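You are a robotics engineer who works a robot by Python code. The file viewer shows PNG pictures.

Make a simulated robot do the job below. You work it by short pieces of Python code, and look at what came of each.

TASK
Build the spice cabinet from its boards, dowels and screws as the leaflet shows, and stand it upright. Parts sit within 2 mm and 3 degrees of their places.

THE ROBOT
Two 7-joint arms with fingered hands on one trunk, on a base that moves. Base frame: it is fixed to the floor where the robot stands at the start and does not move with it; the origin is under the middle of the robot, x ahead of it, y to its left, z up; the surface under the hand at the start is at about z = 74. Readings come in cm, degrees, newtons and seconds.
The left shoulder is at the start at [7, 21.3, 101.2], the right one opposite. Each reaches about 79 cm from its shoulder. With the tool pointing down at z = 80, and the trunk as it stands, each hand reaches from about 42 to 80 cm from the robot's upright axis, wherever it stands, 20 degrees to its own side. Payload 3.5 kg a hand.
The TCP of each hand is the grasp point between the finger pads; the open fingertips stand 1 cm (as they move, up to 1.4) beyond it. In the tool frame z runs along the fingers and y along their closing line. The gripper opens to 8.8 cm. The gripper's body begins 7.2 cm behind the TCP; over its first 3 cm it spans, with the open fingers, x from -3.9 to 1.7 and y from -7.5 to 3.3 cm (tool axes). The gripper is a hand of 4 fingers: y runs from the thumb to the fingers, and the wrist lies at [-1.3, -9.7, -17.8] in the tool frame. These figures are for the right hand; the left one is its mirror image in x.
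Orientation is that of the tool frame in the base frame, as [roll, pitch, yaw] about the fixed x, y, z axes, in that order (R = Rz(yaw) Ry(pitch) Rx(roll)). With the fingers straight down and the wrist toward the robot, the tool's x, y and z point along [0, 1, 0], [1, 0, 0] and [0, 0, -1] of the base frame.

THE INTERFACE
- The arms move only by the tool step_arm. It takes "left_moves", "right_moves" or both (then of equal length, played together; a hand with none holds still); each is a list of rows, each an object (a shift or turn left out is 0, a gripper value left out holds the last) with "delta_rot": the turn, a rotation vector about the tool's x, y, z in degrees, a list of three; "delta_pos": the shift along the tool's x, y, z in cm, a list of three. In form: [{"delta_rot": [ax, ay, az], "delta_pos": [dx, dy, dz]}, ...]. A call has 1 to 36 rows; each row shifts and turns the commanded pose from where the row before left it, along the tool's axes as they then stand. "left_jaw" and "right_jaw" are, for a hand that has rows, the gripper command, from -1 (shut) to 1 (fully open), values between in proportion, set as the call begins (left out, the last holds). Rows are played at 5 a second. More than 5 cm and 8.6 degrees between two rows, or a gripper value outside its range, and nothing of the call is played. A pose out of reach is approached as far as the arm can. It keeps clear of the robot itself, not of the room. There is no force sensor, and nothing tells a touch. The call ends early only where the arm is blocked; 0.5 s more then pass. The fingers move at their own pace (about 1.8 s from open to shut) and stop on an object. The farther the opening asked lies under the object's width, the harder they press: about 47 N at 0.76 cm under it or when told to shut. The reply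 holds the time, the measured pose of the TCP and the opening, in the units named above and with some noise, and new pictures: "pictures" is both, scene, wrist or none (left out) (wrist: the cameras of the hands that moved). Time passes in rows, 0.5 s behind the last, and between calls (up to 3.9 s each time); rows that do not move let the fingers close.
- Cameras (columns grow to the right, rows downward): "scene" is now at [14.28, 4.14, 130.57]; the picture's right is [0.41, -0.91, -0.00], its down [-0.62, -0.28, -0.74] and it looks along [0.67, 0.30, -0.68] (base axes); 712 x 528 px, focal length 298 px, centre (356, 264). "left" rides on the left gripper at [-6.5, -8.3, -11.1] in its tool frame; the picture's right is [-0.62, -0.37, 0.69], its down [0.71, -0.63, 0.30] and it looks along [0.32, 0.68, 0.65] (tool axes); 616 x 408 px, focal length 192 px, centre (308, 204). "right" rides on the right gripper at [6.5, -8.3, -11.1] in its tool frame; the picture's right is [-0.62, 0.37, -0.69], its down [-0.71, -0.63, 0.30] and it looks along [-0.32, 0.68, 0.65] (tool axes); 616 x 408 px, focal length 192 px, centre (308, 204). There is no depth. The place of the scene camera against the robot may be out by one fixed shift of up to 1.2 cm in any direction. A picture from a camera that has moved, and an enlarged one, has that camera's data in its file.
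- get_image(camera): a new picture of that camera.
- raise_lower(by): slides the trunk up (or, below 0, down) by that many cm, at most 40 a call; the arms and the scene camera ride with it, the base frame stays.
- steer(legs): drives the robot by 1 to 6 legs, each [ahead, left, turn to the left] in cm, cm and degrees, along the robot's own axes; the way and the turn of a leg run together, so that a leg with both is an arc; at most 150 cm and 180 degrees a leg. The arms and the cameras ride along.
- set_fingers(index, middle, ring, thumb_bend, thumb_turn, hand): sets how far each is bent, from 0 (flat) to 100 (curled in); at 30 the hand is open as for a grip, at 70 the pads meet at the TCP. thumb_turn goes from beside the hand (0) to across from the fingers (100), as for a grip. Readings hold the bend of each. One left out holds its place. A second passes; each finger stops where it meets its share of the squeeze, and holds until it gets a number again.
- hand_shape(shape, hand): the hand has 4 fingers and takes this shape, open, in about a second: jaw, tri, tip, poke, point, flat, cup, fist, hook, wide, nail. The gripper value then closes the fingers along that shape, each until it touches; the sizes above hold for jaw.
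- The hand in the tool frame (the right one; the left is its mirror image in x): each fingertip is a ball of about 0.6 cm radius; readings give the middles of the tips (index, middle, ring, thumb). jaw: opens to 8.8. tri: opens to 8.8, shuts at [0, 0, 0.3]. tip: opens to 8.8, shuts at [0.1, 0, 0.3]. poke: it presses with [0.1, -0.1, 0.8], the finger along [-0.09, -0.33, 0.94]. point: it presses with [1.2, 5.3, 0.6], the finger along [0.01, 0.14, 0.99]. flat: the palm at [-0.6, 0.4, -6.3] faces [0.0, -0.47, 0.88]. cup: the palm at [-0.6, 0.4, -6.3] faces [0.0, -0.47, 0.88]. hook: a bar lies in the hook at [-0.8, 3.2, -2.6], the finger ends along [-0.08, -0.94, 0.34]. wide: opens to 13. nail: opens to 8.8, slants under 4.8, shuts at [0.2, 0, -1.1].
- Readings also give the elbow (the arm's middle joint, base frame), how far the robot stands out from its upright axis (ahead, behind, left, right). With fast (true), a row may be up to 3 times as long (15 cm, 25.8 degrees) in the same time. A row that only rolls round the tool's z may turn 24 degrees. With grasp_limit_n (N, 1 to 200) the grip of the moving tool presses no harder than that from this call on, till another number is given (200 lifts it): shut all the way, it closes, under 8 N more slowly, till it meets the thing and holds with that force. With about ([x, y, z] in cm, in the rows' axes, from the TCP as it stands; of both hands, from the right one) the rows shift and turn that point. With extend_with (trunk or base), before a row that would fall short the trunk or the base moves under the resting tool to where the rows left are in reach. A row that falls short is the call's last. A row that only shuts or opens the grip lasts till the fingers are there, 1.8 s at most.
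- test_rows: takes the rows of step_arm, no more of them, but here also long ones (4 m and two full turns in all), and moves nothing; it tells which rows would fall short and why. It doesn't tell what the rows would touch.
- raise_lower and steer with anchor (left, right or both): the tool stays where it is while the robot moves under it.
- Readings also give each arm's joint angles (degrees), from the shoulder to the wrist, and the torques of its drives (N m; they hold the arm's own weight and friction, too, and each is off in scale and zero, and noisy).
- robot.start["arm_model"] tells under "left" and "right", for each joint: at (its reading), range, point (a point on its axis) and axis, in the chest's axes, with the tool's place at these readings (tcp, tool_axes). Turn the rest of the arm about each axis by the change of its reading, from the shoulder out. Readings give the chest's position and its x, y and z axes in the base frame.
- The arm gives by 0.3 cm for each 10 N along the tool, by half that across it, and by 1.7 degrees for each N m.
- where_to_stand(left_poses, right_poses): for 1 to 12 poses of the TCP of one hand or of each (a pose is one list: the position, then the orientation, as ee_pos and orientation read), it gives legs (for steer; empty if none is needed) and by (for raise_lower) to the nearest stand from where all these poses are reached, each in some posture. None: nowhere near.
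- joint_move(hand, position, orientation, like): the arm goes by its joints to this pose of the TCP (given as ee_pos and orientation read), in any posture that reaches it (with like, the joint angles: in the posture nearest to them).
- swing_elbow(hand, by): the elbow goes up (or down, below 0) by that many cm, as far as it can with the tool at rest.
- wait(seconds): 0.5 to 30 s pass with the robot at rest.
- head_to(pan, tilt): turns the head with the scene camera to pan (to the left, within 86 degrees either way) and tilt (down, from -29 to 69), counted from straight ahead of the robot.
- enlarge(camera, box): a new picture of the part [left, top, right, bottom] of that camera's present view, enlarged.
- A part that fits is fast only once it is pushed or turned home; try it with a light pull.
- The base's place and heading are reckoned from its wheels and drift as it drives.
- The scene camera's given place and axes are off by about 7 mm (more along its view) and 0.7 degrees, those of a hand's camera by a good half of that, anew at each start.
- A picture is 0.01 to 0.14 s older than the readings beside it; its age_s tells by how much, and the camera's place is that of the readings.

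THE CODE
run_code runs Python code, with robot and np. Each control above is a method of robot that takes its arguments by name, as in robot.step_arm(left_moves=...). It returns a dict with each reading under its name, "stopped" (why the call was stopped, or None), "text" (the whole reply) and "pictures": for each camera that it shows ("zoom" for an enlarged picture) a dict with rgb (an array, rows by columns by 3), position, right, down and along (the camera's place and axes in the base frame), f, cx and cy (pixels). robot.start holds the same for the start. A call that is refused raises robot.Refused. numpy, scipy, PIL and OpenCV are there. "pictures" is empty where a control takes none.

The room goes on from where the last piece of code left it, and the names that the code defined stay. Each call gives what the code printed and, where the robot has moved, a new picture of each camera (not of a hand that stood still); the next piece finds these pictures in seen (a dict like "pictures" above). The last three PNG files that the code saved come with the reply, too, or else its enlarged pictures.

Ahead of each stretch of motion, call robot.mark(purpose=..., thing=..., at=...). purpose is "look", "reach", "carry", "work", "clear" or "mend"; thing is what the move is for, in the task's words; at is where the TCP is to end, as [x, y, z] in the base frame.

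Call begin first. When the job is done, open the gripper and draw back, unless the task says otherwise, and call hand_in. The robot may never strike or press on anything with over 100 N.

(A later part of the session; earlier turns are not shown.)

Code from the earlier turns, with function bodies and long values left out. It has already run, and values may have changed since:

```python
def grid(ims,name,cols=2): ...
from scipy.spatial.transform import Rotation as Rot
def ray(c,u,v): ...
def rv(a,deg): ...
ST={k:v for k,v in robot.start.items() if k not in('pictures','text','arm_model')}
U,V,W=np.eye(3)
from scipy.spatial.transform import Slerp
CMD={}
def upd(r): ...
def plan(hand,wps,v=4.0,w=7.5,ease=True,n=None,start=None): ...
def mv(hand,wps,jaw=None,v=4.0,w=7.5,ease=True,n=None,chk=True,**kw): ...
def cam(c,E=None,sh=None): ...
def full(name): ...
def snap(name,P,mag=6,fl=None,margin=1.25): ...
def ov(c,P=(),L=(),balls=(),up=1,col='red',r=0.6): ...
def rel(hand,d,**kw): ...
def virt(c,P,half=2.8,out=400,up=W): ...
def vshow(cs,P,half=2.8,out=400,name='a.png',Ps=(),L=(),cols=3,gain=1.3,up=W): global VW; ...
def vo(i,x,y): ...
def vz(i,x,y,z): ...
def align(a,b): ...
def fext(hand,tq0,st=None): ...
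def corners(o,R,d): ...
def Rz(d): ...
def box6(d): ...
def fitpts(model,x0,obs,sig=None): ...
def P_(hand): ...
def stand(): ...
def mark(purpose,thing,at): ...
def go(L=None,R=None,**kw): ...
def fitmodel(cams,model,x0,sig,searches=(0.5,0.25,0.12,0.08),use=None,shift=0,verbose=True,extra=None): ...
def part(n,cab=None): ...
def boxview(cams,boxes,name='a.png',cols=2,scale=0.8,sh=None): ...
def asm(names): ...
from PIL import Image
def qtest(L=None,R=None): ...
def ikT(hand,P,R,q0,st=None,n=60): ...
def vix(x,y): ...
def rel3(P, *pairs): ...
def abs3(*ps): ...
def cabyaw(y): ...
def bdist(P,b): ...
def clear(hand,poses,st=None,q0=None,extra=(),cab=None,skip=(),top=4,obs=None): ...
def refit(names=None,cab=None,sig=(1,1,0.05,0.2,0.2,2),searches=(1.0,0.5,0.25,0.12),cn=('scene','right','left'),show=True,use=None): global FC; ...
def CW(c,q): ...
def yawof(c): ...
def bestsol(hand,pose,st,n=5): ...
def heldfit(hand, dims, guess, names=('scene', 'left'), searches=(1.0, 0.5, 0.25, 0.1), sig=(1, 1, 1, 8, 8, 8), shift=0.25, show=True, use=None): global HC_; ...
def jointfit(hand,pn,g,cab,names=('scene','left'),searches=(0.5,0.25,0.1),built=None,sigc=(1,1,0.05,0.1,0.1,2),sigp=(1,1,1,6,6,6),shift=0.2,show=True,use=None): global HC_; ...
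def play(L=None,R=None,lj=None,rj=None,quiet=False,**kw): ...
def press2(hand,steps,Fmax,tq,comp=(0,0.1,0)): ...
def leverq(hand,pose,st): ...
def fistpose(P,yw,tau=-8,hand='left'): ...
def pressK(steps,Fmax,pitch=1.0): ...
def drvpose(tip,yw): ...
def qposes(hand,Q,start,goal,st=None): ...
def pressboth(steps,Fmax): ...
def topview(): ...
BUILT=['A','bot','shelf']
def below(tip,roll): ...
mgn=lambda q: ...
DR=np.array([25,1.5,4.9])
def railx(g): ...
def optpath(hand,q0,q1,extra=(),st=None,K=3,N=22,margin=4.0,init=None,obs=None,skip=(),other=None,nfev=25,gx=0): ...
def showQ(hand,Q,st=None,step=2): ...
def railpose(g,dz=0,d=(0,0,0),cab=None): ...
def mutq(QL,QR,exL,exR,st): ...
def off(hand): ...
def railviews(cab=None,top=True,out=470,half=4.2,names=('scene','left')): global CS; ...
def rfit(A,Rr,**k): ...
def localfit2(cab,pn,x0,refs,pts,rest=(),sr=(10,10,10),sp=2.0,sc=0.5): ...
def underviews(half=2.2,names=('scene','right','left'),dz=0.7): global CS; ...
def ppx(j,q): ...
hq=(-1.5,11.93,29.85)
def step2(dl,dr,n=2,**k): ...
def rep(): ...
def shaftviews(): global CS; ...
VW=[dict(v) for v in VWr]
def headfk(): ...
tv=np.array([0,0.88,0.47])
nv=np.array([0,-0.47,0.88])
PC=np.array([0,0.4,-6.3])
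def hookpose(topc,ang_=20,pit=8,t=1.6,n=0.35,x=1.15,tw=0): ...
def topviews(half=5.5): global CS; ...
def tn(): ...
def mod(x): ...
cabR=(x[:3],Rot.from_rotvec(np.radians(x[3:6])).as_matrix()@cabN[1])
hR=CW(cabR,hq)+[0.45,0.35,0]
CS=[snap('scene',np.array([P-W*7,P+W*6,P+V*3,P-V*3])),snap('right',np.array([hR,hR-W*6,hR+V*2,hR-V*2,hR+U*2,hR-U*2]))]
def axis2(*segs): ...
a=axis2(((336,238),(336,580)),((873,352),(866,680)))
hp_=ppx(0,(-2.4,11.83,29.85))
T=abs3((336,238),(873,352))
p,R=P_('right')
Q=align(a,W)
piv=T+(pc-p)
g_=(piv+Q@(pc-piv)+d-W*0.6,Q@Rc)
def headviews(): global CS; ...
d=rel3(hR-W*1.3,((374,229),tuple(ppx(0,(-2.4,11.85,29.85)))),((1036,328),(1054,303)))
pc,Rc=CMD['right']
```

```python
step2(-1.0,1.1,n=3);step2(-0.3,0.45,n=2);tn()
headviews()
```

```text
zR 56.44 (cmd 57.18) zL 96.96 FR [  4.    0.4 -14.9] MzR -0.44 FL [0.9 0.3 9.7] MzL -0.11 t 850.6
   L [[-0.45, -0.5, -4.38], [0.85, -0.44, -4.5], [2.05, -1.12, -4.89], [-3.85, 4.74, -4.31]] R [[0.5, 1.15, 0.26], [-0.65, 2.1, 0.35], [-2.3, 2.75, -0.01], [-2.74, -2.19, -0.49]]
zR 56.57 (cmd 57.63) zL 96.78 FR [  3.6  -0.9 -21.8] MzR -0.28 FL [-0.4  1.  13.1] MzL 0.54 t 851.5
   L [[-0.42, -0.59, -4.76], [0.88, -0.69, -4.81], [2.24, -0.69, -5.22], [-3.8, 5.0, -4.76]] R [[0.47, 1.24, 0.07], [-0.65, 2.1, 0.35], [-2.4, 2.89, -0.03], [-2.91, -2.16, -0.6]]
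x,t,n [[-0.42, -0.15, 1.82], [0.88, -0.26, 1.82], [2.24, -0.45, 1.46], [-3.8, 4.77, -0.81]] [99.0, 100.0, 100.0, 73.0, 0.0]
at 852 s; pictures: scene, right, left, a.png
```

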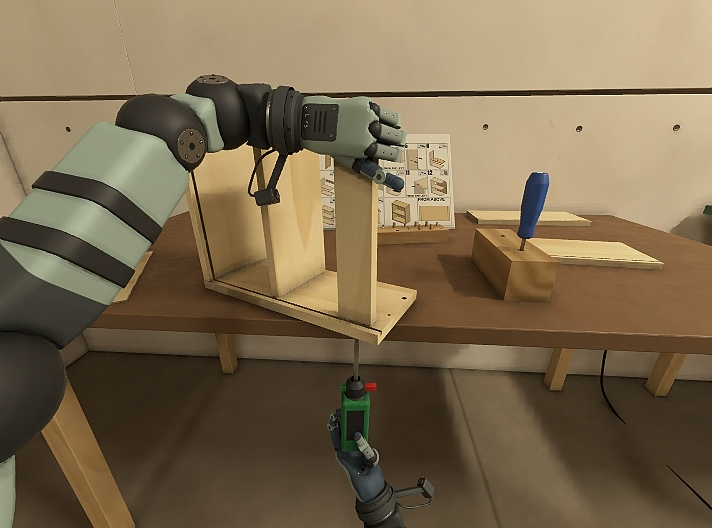

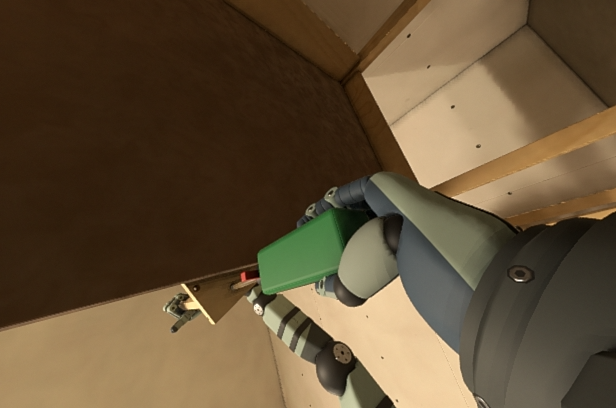

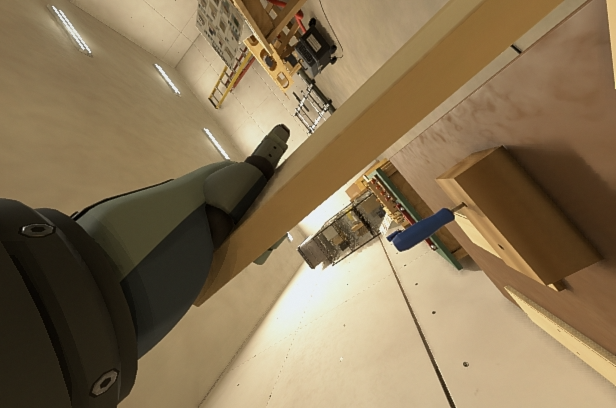

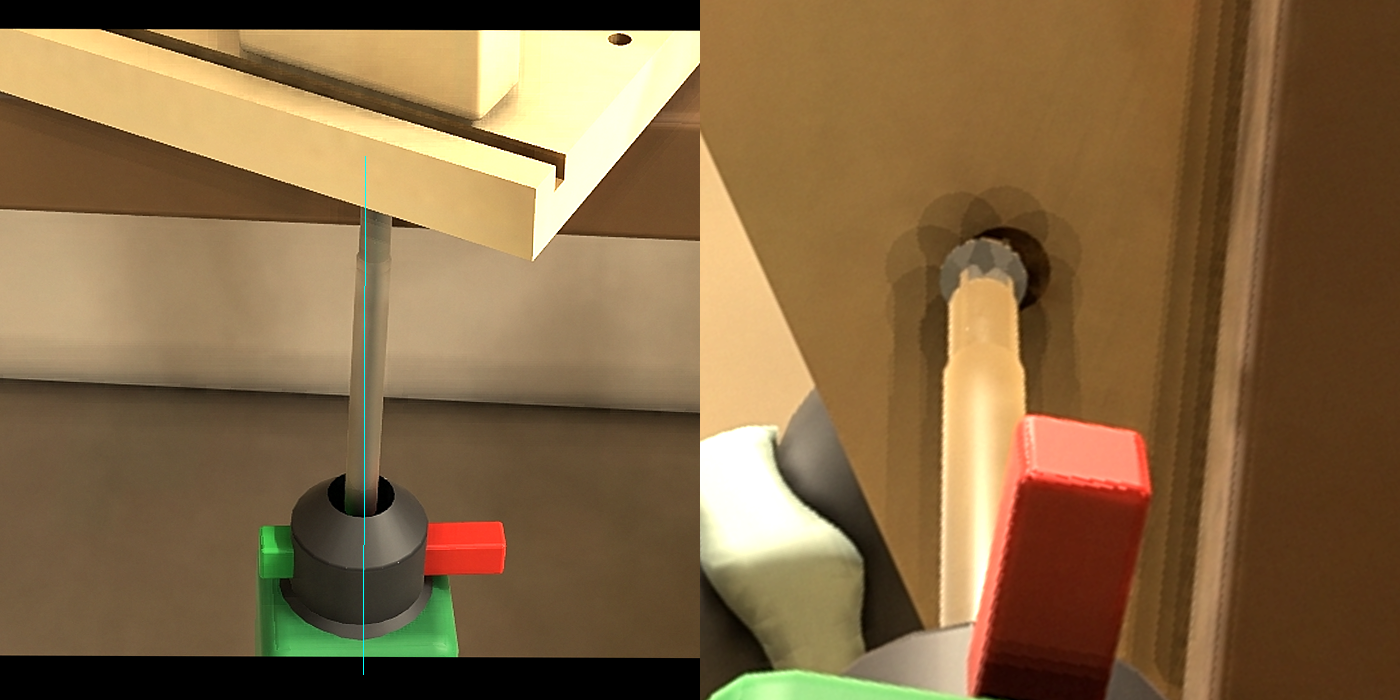

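```python
step2(0,-1.1,n=2);tn()
cabN=refit(cab=cabR,cn=('scene',),sig=(1,1,0.5,1,1,2),searches=(1.2,0.6,0.3,0.15,0.1),show=False);print(CW(cabN,(0,11.93,29.85))-CW(cabR,(0,11.93,29.85)),cabN[1][:,0])
topviews();Image.open('a.png').save('b.png');headviews()
```

```text
zR 56.34 (cmd 56.53) zL 96.46 FR [ 5.1  1.1 -6.5] MzR -0.58 FL [-1.6 -2.4  3.3] MzL 0.01 t 855.0
   L [[-0.44, -0.5, -4.53], [0.83, -0.61, -4.69], [2.24, -0.77, -5.12], [-3.9, 4.64, -4.31]] R [[0.55, 1.19, 0.18], [-0.65, 2.1, 0.35], [-2.41, 2.67, 0.06], [-2.8, -2.1, -0.66]]
x,t,n [[-0.44, 0.04, 1.98], [0.83, -0.13, 1.89], [2.24, -0.48, 1.59], [-3.9, 4.67, -0.24]] [97.0, 99.0, 98.0, 34.0, 1.0]
fit [72.62 34.13 75.87 -0.05  0.04  1.04] n 380 inl 220 edges 18 sd [0.03 0.02 0.03 0.05 0.09 0.06] shift 
yaw -23.38
[ 0.14 -0.47  0.23] [0. 0. 1.]
at 855 s; pictures: scene, right, left, b.png, a.png
```

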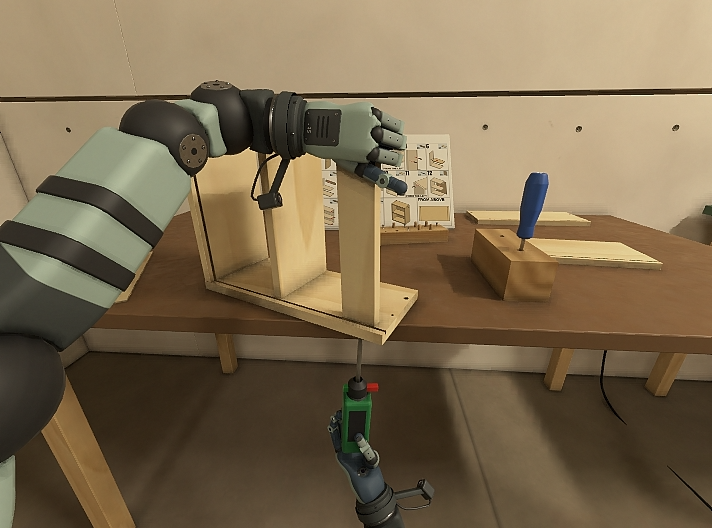

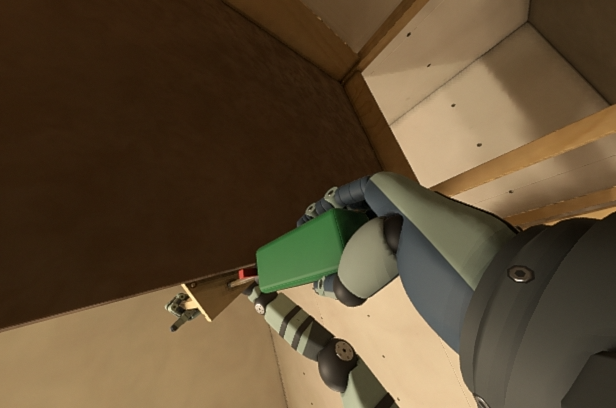

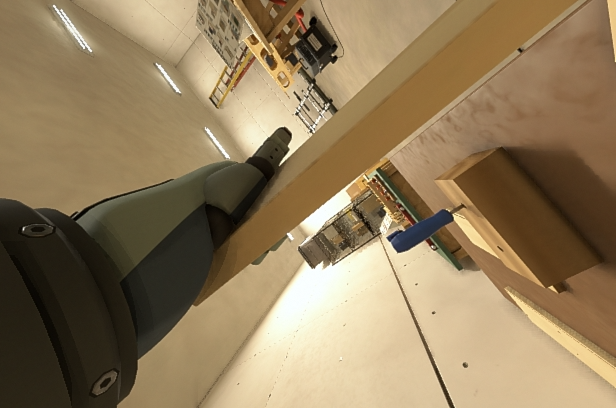

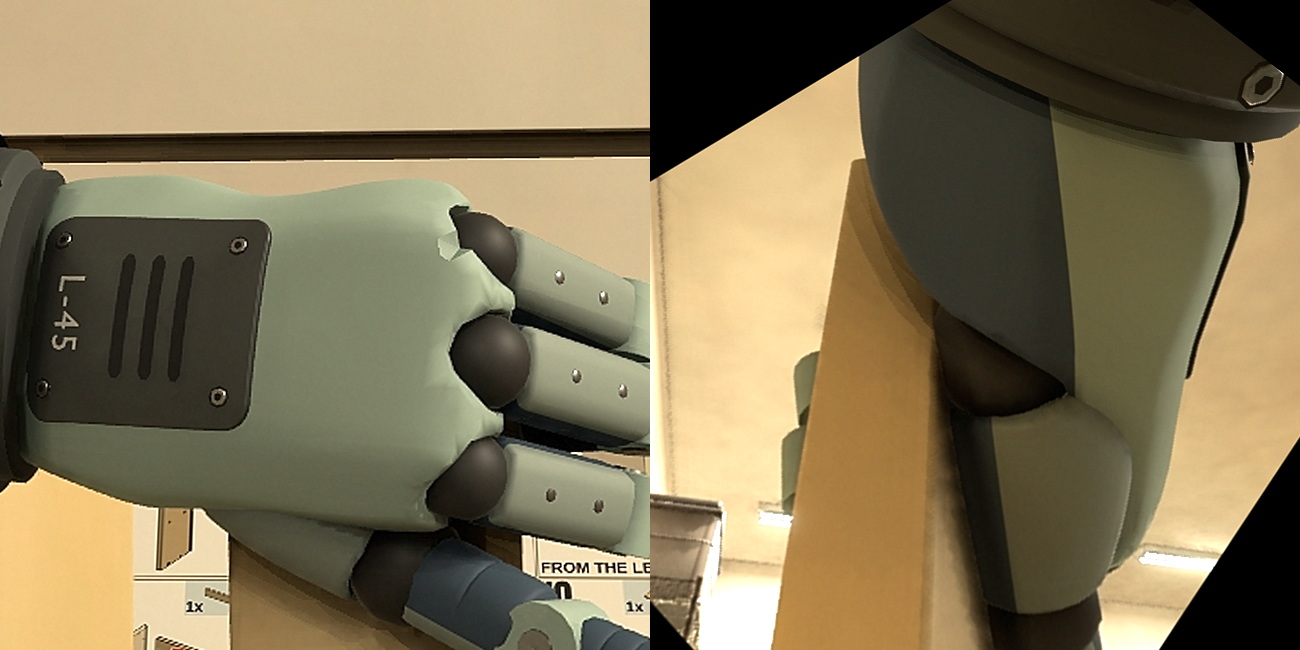

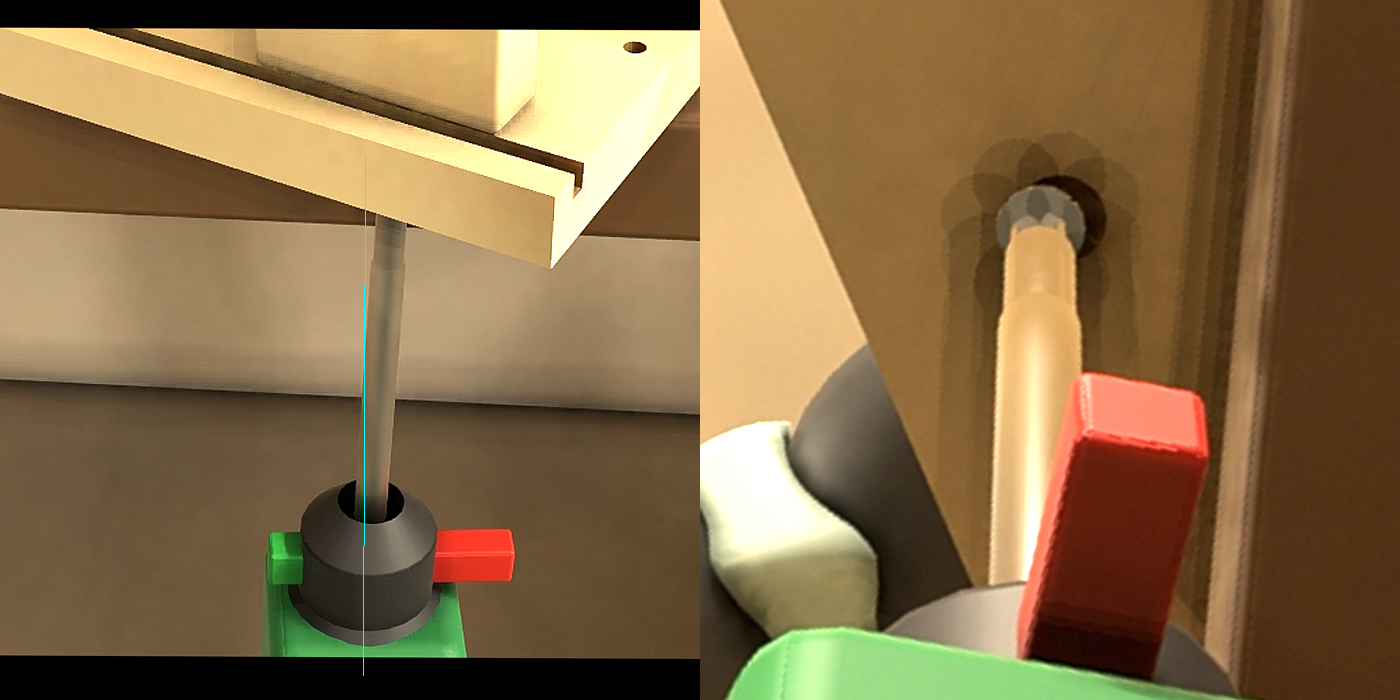

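```python
mark('mend','rail',CMD['left'][0])
step2(0.0,-1.1,n=2)
upd(robot.set_fingers(index=45,middle=45,ring=45,hand='left'));tn()
def ledgepose(topc,lean=18,t=0.9,n=-0.1,xc=0.85,cab=None,tw=0):
    cab=cab or cabR;a=np.radians(lean);Xp=tv*np.cos(a)-nv*np.sin(a);Yp=-(nv*np.cos(a)+tv*np.sin(a));Rt=np.c_[Xp,Yp,np.cross(Xp,Yp)]
    Rw=Rz(tw+1e-9)@cab[1];R=Rw@Rt.T
    return topc+Rw[:,1]*0.75-R@(PC+tv*t+nv*n+U*xc),R
cabN=refit(cab=cabN,cn=('scene',),sig=(1,1,0.5,1,1,2),searches=(0.8,0.4,0.2,0.1),show=False);print(cabN[1][:,0],CW(cabN,(0,11.93,29.85)))
topT=CW(cabN,(25,11.93,29.85))+[0.15,0.25,-0.15];print(topT)
qa=np.array(ST['left_joint angles'])
for ln in (12,18,24):
    ps=ledgepose(topT,ln,cab=cabN);q,e=ikT('left',*ps,qa);print(ln,ps[0],ps[1].round(2).tolist(),q.round(),e,bestsol('left',ps,stand()))
topviews()
```

```text
zR 55.23 (cmd 55.43) zL 96.36 FR [0.4 0.3 0.7] MzR -0.02 FL [ 2.1 -3.8  1. ] MzL 0.06 t 856.8
   L [[-0.58, -0.65, -4.42], [0.89, -0.57, -4.71], [2.15, -0.93, -5.08], [-4.19, 4.55, -4.4]] R [[0.48, 1.2, 0.24], [-0.51, 2.07, 0.33], [-2.41, 2.67, 0.06], [-2.88, -1.98, -0.58]]
x,t,n [[-0.49, 3.44, 4.33], [0.86, 4.84, 4.35], [2.24, 3.91, 4.17], [-3.99, 4.85, -0.16]] [72.0, 55.0, 63.0, 33.0, 0.0]
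fit [72.83 34.34 75.88  0.33 -0.16  0.53] n 425 inl 216 edges 18 sd [0.02 0.02 0.02 0.05 0.11 0.06] shift 
yaw -22.85
[-0. -0.  1.] [50.25 11.47 75.76]
[ 50.35  11.64 100.61]
12 [ 54.91   8.79 101.07] [[0.39, -0.26, 0.88], [0.92, 0.1, -0.37], [0.0, 0.96, 0.28]] [ 116.   20.   90.   88.  -40.   41. -106.] 0.0005917055164344051 (43, [116, 20, 89, 87, -40, 41, -105])
18 [ 54.93   8.79 100.44] [[0.39, -0.16, 0.9], [0.92, 0.06, -0.38], [0.0, 0.98, 0.18]] [118.  23.  93.  91. -28.  44. -99.] 0.0005164361046308618 (9, [161, 6, 34, 92, -17, 59, -28])
24 [54.88  8.81 99.8 ] [[0.39, -0.07, 0.92], [0.92, 0.02, -0.39], [0.0, 1.0, 0.07]] [120.  25.  96.  94. -14.  46. -90.] 0.0004411777077188982 (37, [133, 25, 78, 93, -15, 47, -74])
at 858 s; pictures: scene, right, left, a.png
```

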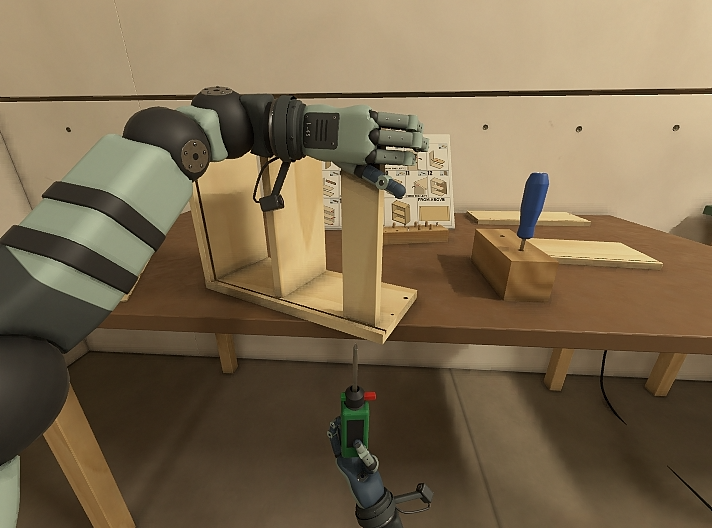

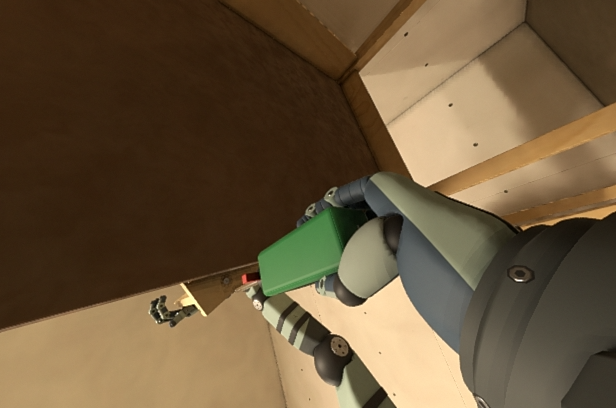

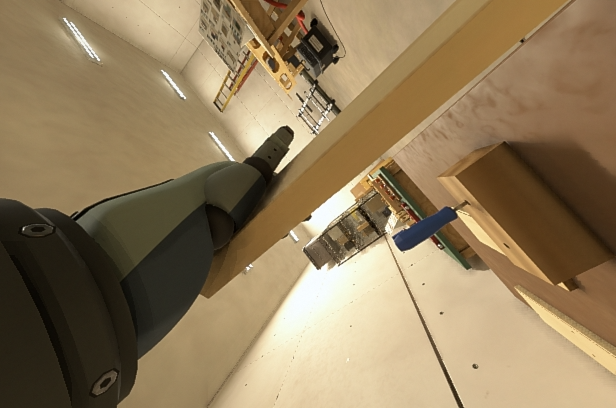

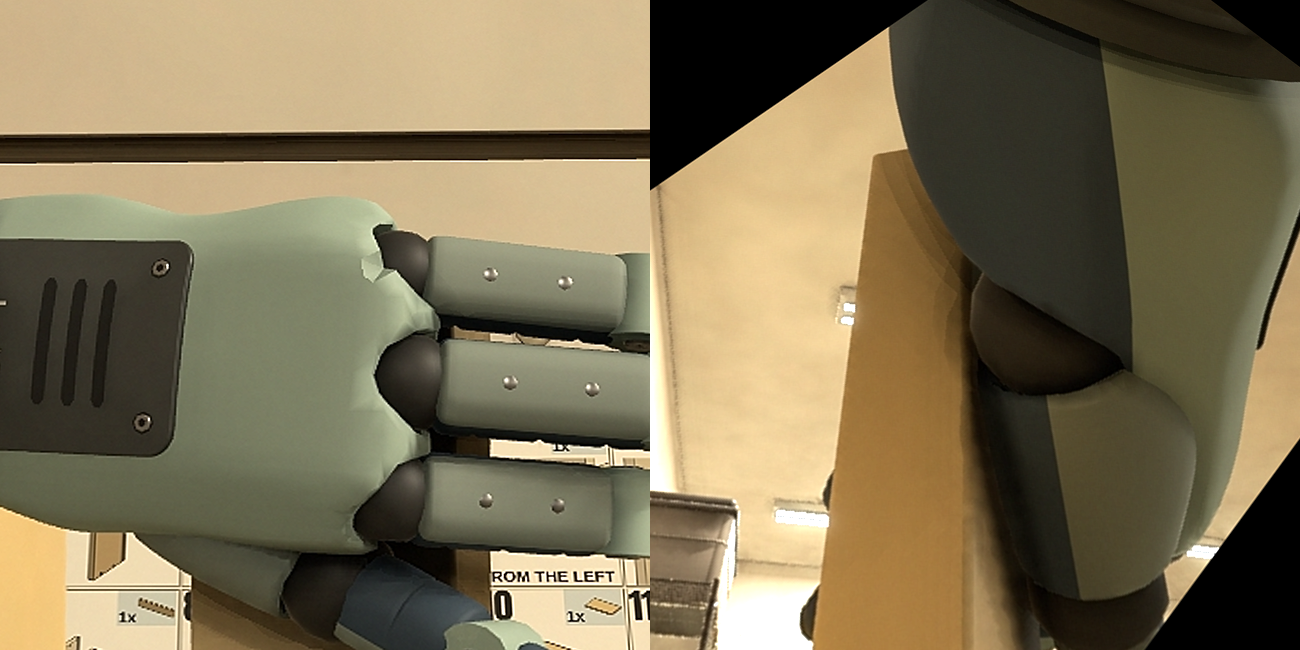

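```python
cabR=(cabN[0],cabyaw(yawof(cabN)));Xc,Yc,Zc=cabR[1].T
lp=ledgepose(topT,18);o_=np.array([-0.33,-0.1,0])
p,R=CMD['left'];PCw=p+R@PC;PCg=lp[0]+lp[1]@PC-o_
sl=Slerp([0,1],Rot.from_matrix([R,lp[1]]))
def viaP(c,t): Rr=sl(t).as_matrix();return (c-Rr@PC,Rr)
Lw=plan('left',[viaP(PCw+Yc*4+W*0.5,0.05),viaP(PCw*0.6+PCg*0.4+Yc*6.5,0.4),viaP(PCg+Yc*5.5+W*0.5,0.85),viaP(PCg+Yc*1.2,1)],v=3,w=7.5)
FING=[(PC+tv*4.5+nv*4.3+U*x_,0.8,'ftip') for x_ in (-0.5,2.3)]+[([-4,4.5,-4.3],0.8,'thumb')]
clear('left',Lw,cab=cabR,extra=FING,obs={'rail':part('rail',cabR)},top=3)
for i in (3,6,9,12,len(Lw)-1):
    p_,R_=Lw[i];print(i,[round(float(bdist(np.array([p_+R_@np.array(e[0])]),part('rail',cabR))[0]-e[1]),1) for e in FING+[([-6.5,-8.3,-11.1],2.3,'')]])
print(qtest(L=Lw))
```

```text
left ikerr 0.0 [(-4.2, 'rail', 'hand', 14), (1.9, 'shelf', 'palm2', 0), (10.1, 'A', 'wrist', 14)] q [125, 25, 84, 94, -28, 47, -91]
3 [1.4, 0.4, 6.1, 6.8]
6 [1.4, 0.8, 6.8, 7.0]
9 [0.9, 1.9, 6.0, 7.1]
12 [1.3, 1.7, 4.2, 5.7]
14 [2.6, 2.6, 3.0, 3.9]
(True, 'every row is in reach ')
at 858 s; pictures: scene
```

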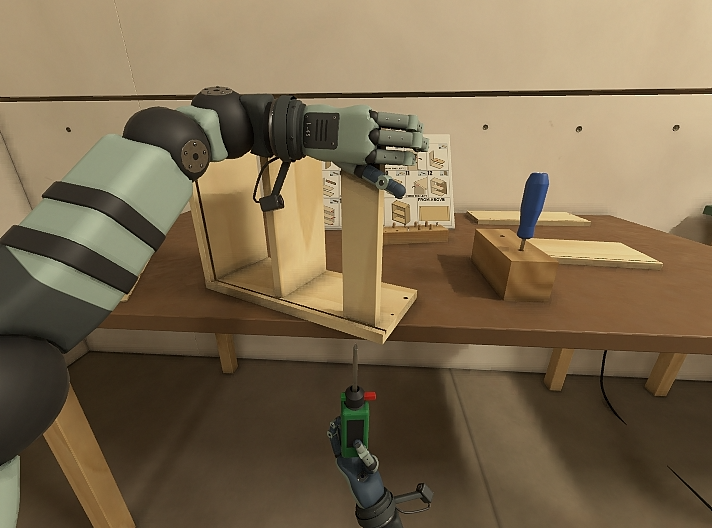

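```python
Lw=plan('left',[viaP(PCw+Yc*4+Zc*1.2+W*0.5,0.05),viaP(PCw*0.6+PCg*0.4+Yc*7.5+Zc*1.0,0.4),viaP(PCg+Yc*6+W*0.8,0.85),viaP(PCg+Yc*1.2,1)],v=3,w=7.5)
go(L=Lw);tn()
p,R=P_('left');Rw=cabR[1];c0=CW(cabR,(12.5,11.93,29.85))+[0.3,0.5,-0.2]
gL_=heldfit('left',DR,(R.T@(c0-p),R.T@Rw),names=('left',),shift=0,searches=(1.0,0.5,0.3,0.15,0.1))
def inhand():
    C=corners(gL_[0]-gL_[1]@DR/2,gL_[1],DR)-PC;print('top corners x,t,n',np.c_[C[:,0],C@tv,C@nv][4:].round(2).tolist());print(np.degrees(Rot.from_matrix(cabR[1].T@P_('left')[1]@gL_[1]).as_rotvec()).round(1))
inhand();Image.open('a.png').save('b.png');topviews()
```

```text
left at [ 53.77   9.25 100.38] dev [-0.4  -0.1  -0.06] rot [ 0.1 -0.3  0.2] open 4.39 q [99, 17, 119, 94, -23, 40, -122]
x,t,n [[-0.49, 5.78, 4.5], [0.87, 5.72, 4.48], [2.3, 5.64, 4.06], [-3.99, 4.85, -0.16]] [45.0, 45.0, 45.0, 33.0, 2.0]
fit [50.39 12.06 88.18  0.15  0.23 -1.3 ] n 14 inl 14 edges 2 sd [0.81 0.27 1.   1.92 4.43 6.  ] shift 
in hand [  1.25 -11.25  -6.33] [ 0.3 -1.3 -0.2]
top corners x,t,n [[3.71, 1.87, 2.48], [-1.19, 1.84, 2.36], [3.75, 1.42, 1.06], [-1.15, 1.4, 0.93]]
[-1.3 -0.  -0.3]
at 862 s; pictures: scene, left, b.png, a.png
```

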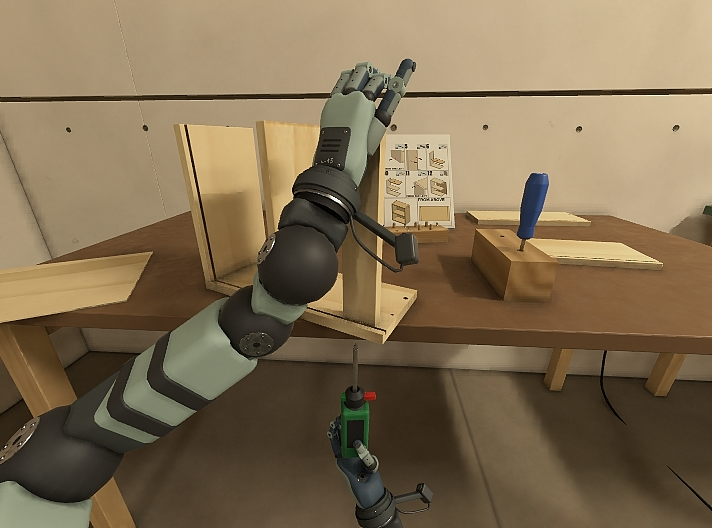

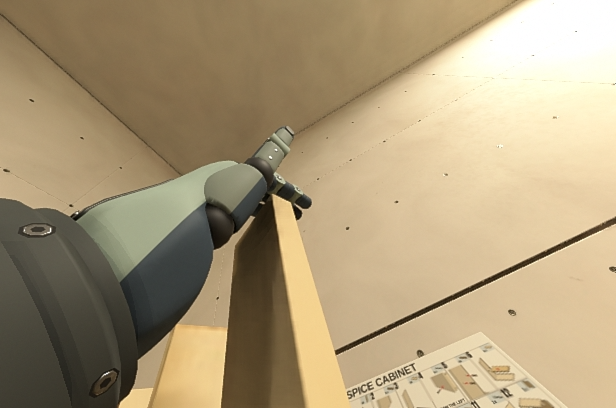

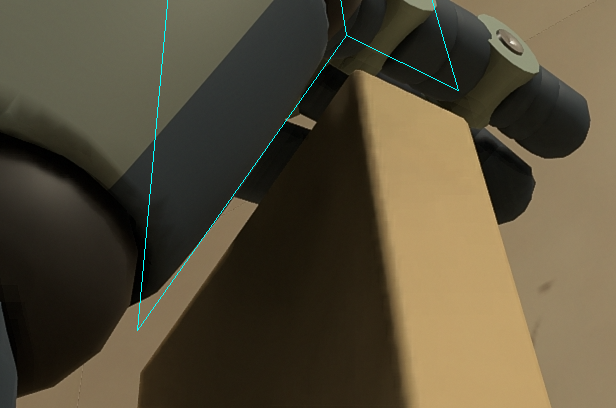

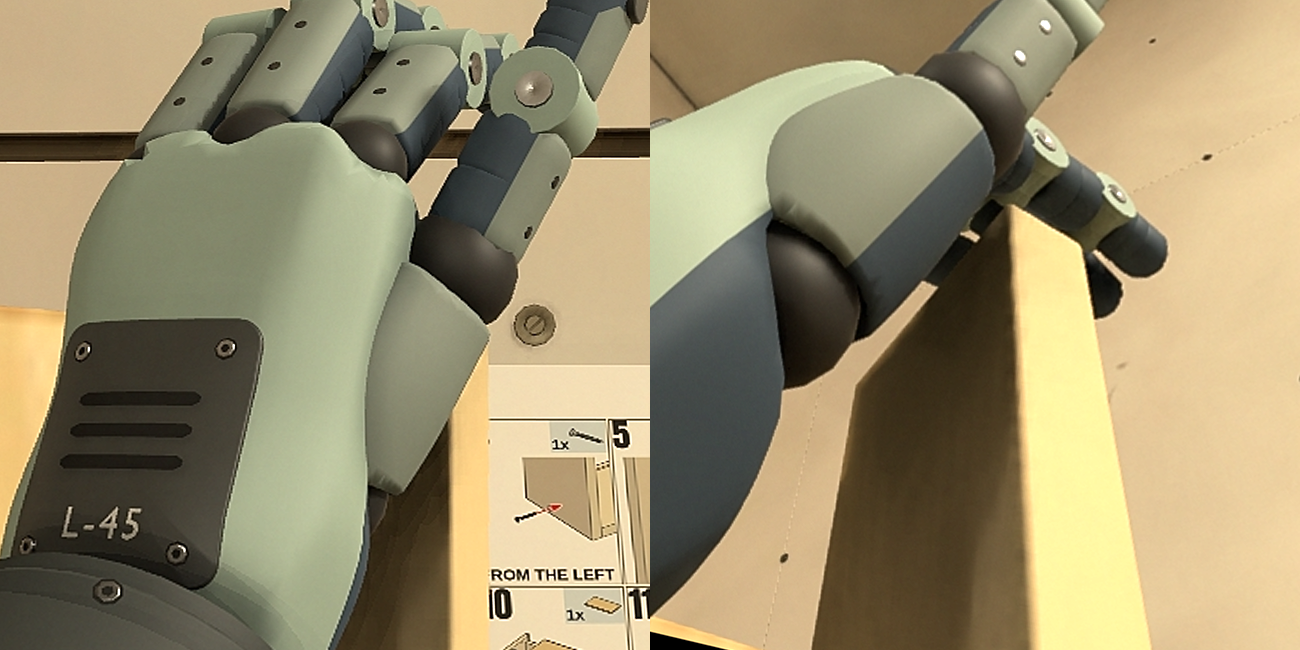

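```python
p,R=P_('left');m=box6(DR);m.R0=cabR[1]
xx=fitpts(m,np.r_[c0,0,0,0],[(HC_[0],7,357,69),(HC_[0],5,466,118),(HC_[0],6,141,373)],np.array([1,1,0.3,1.5,1.5,4]))
Rw=Rot.from_rotvec(np.radians(xx[3:6])).as_matrix()@m.R0;gL_=(R.T@(xx[:3]-p),R.T@Rw);inhand()
gL_=heldfit('left',DR,gL_,names=('left',),shift=0,searches=(0.3,0.15,0.1),sig=(1,1,0.3,1.5,1.5,4));inhand()
print('top',p+R@gL_[0]+(R@gL_[1])[:,0]*12.5,topT)
```

```text
pts [50.66 11.93 87.86 -0.89  0.14 -1.19] 1.1
top corners x,t,n [[3.9, 1.59, 2.77], [-0.99, 1.65, 2.63], [3.94, 1.13, 1.34], [-0.96, 1.19, 1.21]]
[-1.2  0.9  0.2]
fit [50.53 12.09 87.82  0.99  0.38 -1.2 ] n 26 inl 26 edges 4 sd [0.28 0.13 0.19 0.7  1.24 0.56] shift 
in hand [  1.33 -11.62  -6.28] [ 0.7 -1.3  0.5]
top corners x,t,n [[3.81, 1.58, 2.81], [-1.08, 1.54, 2.59], [3.88, 1.14, 1.38], [-1.01, 1.1, 1.16]]
[-2.4  0.1 -0.5]
top [ 50.65  12.07 100.32] [ 50.35  11.64 100.61]
at 862 s; pictures: a.png
```

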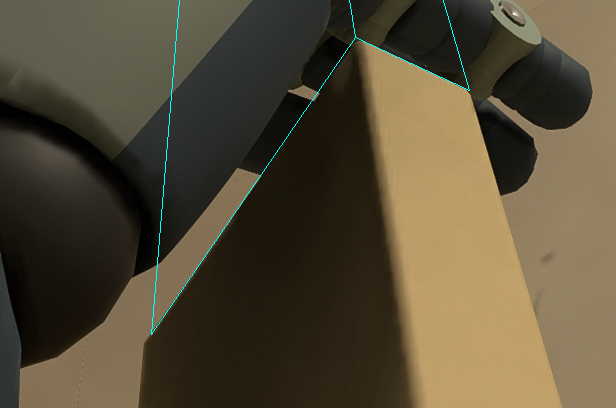

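```python
p,R=CMD['left'];mv('left',[p+R[:,0]*0.5-Yc*1.25],v=0.8);tqL=np.array(ST['left_joint torques'])
upd(robot.set_fingers(index=100,middle=100,ring=100,hand='left'));tn()
upd(robot.wait(seconds=1.5));tn();print(fext('left',tqL))
railviews(top=False,names=('scene',),out=700);Image.open('a.png').save('b.png');VWr,CSr=VW,CS
topviews()
```

```text
left at [ 55.13   9.24 100.37] dev [-0.38 -0.08 -0.07] rot [ 0.2 -0.3  0.1] open 4.39 q [100, 16, 119, 91, -23, 37, -121]
x,t,n [[-0.33, 0.29, 4.66], [0.85, -0.43, 3.36], [1.9, -0.75, 3.49], [-3.99, 4.85, -0.16]] [85.0, 92.0, 90.0, 33.0, 3.0]
x,t,n [[-0.42, -0.2, 2.0], [0.81, -0.18, 1.89], [2.06, -0.56, 1.73], [-4.06, 4.68, -0.63]] [98.0, 99.0, 98.0, 33.0, 0.0]
[ 2.86 -1.36 -0.17]
at 865 s; pictures: scene, left, b.png, a.png
```

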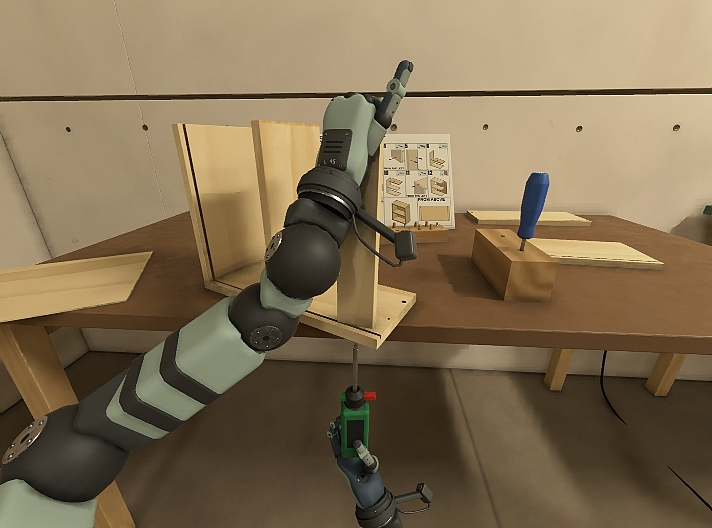

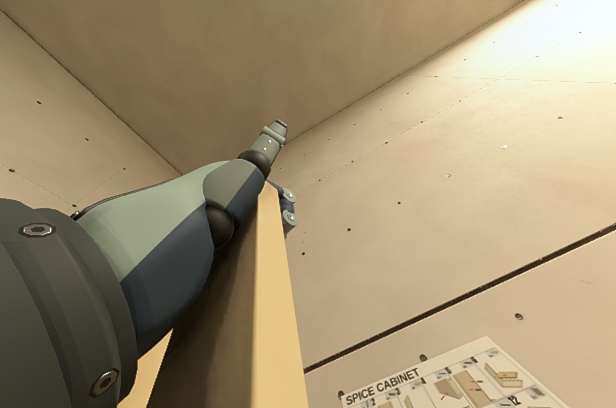

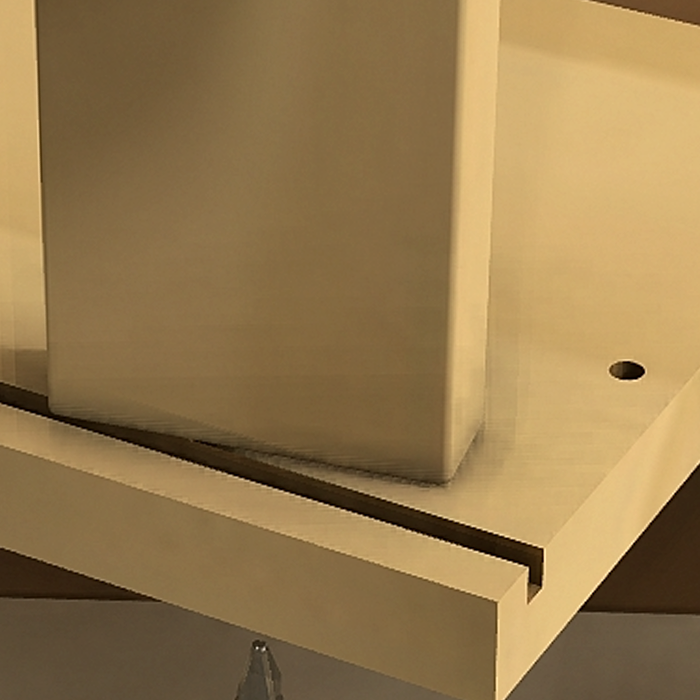

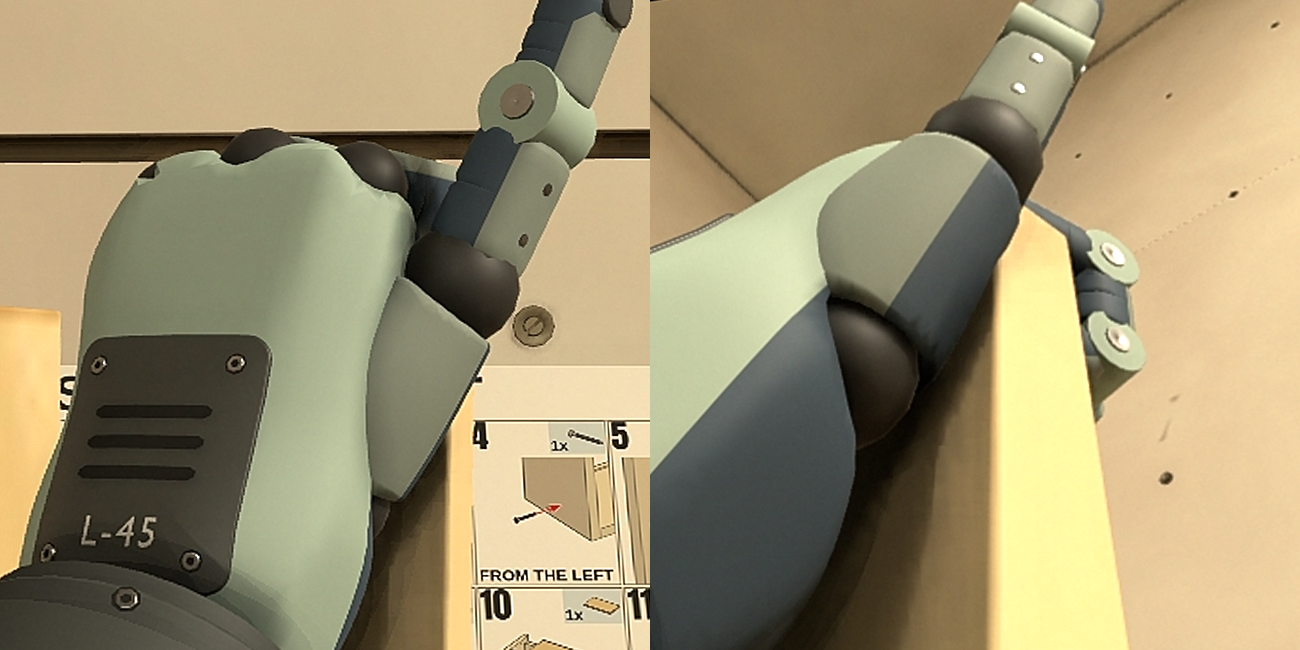

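```python
def fitall(cab,x0=(0,0,0,0,0),sig=(.12,.12,6,3,3),show=True,searches=(0.6,0.3,0.15,0.08),box=((20,12,26),(20,12,33),(-1.5,14,34),(0,14,22),(0,0,34))):
    ma_=asm(BUILT);ma_.R0=cab[1];cs=[snap('scene',CW(cab,box),margin=1.1),snap('scene',CW(cab,[(25,14,0),(25,0,16),(-1.5,14,0),(-1.5,14,34),(0,0,34)]),margin=1.1)]
    def mod(x):
        o,R=x[:3],Rot.from_rotvec(np.radians(x[3:6])).as_matrix()@cab[1];Q=R@Rot.from_rotvec(np.radians(x[8:11])).as_matrix();foot=o+R@np.array([0,11.93+x[6],29.85+x[7]])
        return ma_(x[:6])+[(foot-Q@np.array([0,0.75,2.45]),Q,DR)]
    x=fitmodel(cs,mod,np.r_[cab[0],0,0,0,x0],np.r_[1,1,.3,.2,.2,2,sig],searches)
    if show: boxview(cs,mod(x),scale=1)
    c=(x[:3],Rot.from_rotvec(np.radians(x[3:6])).as_matrix()@cab[1]);print('yaw %.2f'%yawof(c),'foot',CW(c,(0,11.93,29.85)),'rail',x[6:]);return c,x[6:]
cabN=refit(cab=(cabR[0]+[-0.5,0.4,-0.1],cabR[1]),cn=('scene',),sig=(1.5,1.5,0.2,.2,.2,3),searches=(1.5,0.8,0.4,0.2,0.1),show=False)
cabN,xr_=fitall(cabN,(0,0,10,0,-2))
Image.open('a.png').save('b.png')
p,R=P_('left');Rw=cabN[1]@Rot.from_rotvec(np.radians(xr_[2:])).as_matrix();c0=CW(cabN,(0,11.93,29.85))+[0.3,0.5,-0.3]+Rw[:,0]*12.5
HC_=[full('left')];m=box6(DR);m.R0=Rw;xx=fitmodel(HC_,m,np.r_[c0,0,0,0],(1,1,0.3,3,3,3),(0.8,0.4,0.2,0.1));boxview(HC_,m(xx),scale=1.5)
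Rw=Rot.from_rotvec(np.radians(xx[3:6])).as_matrix()@m.R0;gL_=(R.T@(xx[:3]-p),R.T@Rw);inhand()
```

```text
fit [72.8  34.1  75.68 -0.07 -0.04 -2.09] n 370 inl 329 edges 18 sd [0.02 0.02 0.02 0.04 0.08 0.06] shift 
yaw -24.94
fit [72.8  34.08 75.67 -0.02 -0.01 -0.01  0.02  0.04 10.7  -1.16  0.4 ] n 722 inl 648 edges 36 sd [0.02 0.02 0.01 0.03 0.06 0.05 0.03 0.02 0.61 0.29 0.68] shift 
yaw -24.96 foot [49.39 12.06 75.69] rail [ 0.02  0.04 10.7  -1.16  0.4 ]
fit [49.84 12.44 87.87  0.26  2.14 -0.09] n 30 inl 30 edges 4 sd [0.14 0.11 0.25 0.78 1.19 0.49] shift 
top corners x,t,n [[3.28, 1.09, 0.5], [-1.57, 1.28, 1.19], [3.06, 0.7, -0.93], [-1.79, 0.89, -0.23]]
[ 8.5 -0.7 -1.6]
at 865 s; pictures: b.png, a.png
```

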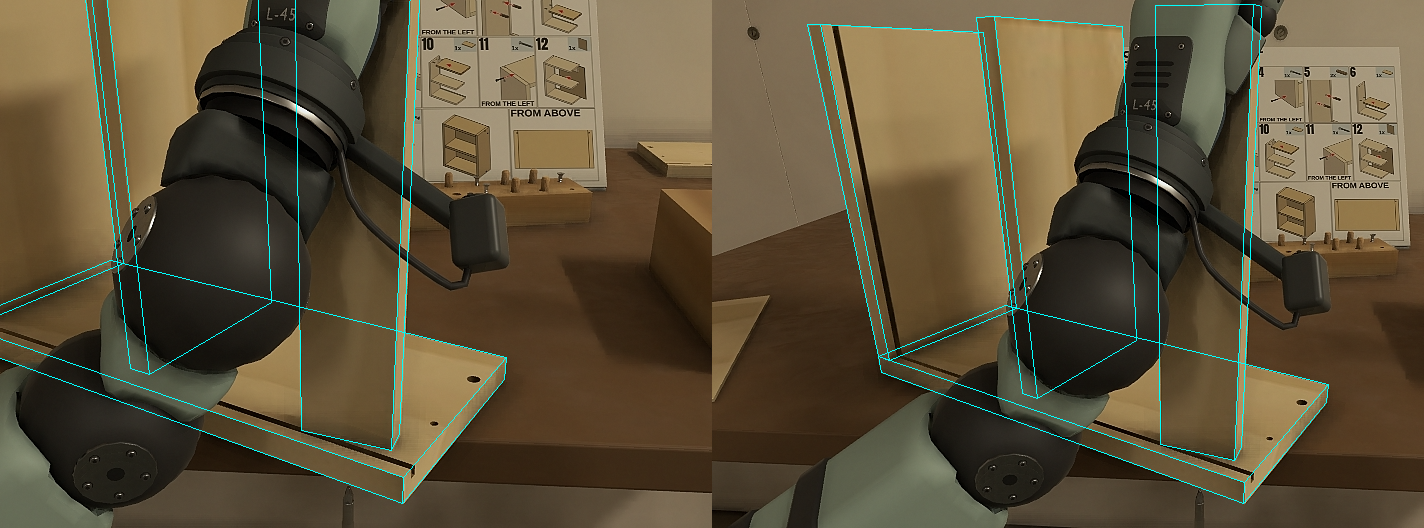

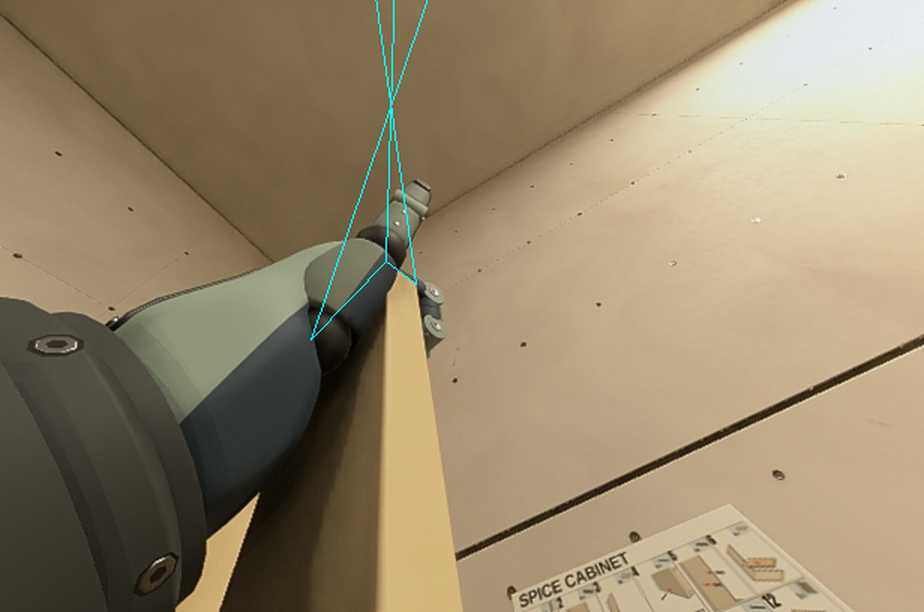

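```python
cabR=cabN;Xc,Yc,Zc=cabR[1].T
mark('work','rail',CMD['left'][0])
p,R=CMD['left'];foot=CW(cabR,(0,11.93,29.85))+[0.3,0.4,-0.2]-off('left')
Q=rv(W,-11.5)@rv(Yc,1.0)@rv(Zc,1.0)
Lw=plan('left',[(foot+Q@(p-foot),Q@R)],n=4,ease=False);clear('left',Lw,cab=cabR)
go(L=Lw);tqL=np.array(ST['left_joint torques']);zL0=P_('left')[0][2]
for s in (0.7,):
    rel('left',-W*s,n=2,quiet=True);print('dz %.2f'%(P_('left')[0][2]-zL0),fext('left',tqL).round(1));tn()
cabN,xr_=fitall(cabR,(0,0,0,0,0));Image.open('a.png').save('b.png')
cabR=cabN;hR=CW(cabR,hq)+[0.45,0.35,0];headviews()
```

```text
left ikerr 0.0 [(7.2, 'shelf', 'palm', 3), (8.8, 'A', 'wrist', 3), (12.2, 'table', 'wrist', 3), (19.7, 'panel', 'elbow', 0)] q [118, 26, 91, 90, -29, 33, -87]
left at [ 54.4    8.73 100.59] dev [-0.27 -0.16  0.04] rot [-0.2 -1.5  0.3] open 5.04 q [97, 18, 122, 90, -18, 27, -112]
dz -0.12 [ 4.4 -3.3 16.3]
x,t,n [[-0.53, -0.14, 1.93], [0.79, -0.04, 1.81], [1.98, -0.57, 1.69], [-4.45, 4.47, -0.33]] [98.0, 99.0, 99.0, 33.0, 0.0]
fit [72.67 33.94 75.66  0.01  0.05 -1.91 -0.    0.02  3.44 -0.33 -2.31] n 710 inl 634 edges 41 sd [0.02 0.02 0.02 0.03 0.07 0.04 0.03 0.02 0.44 0.39 0.74] shift 
yaw -26.86 foot [48.54 12.7  75.69] rail [-0.    0.02  3.44 -0.33 -2.31]
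at 868 s; pictures: scene, left, b.png, a.png
```

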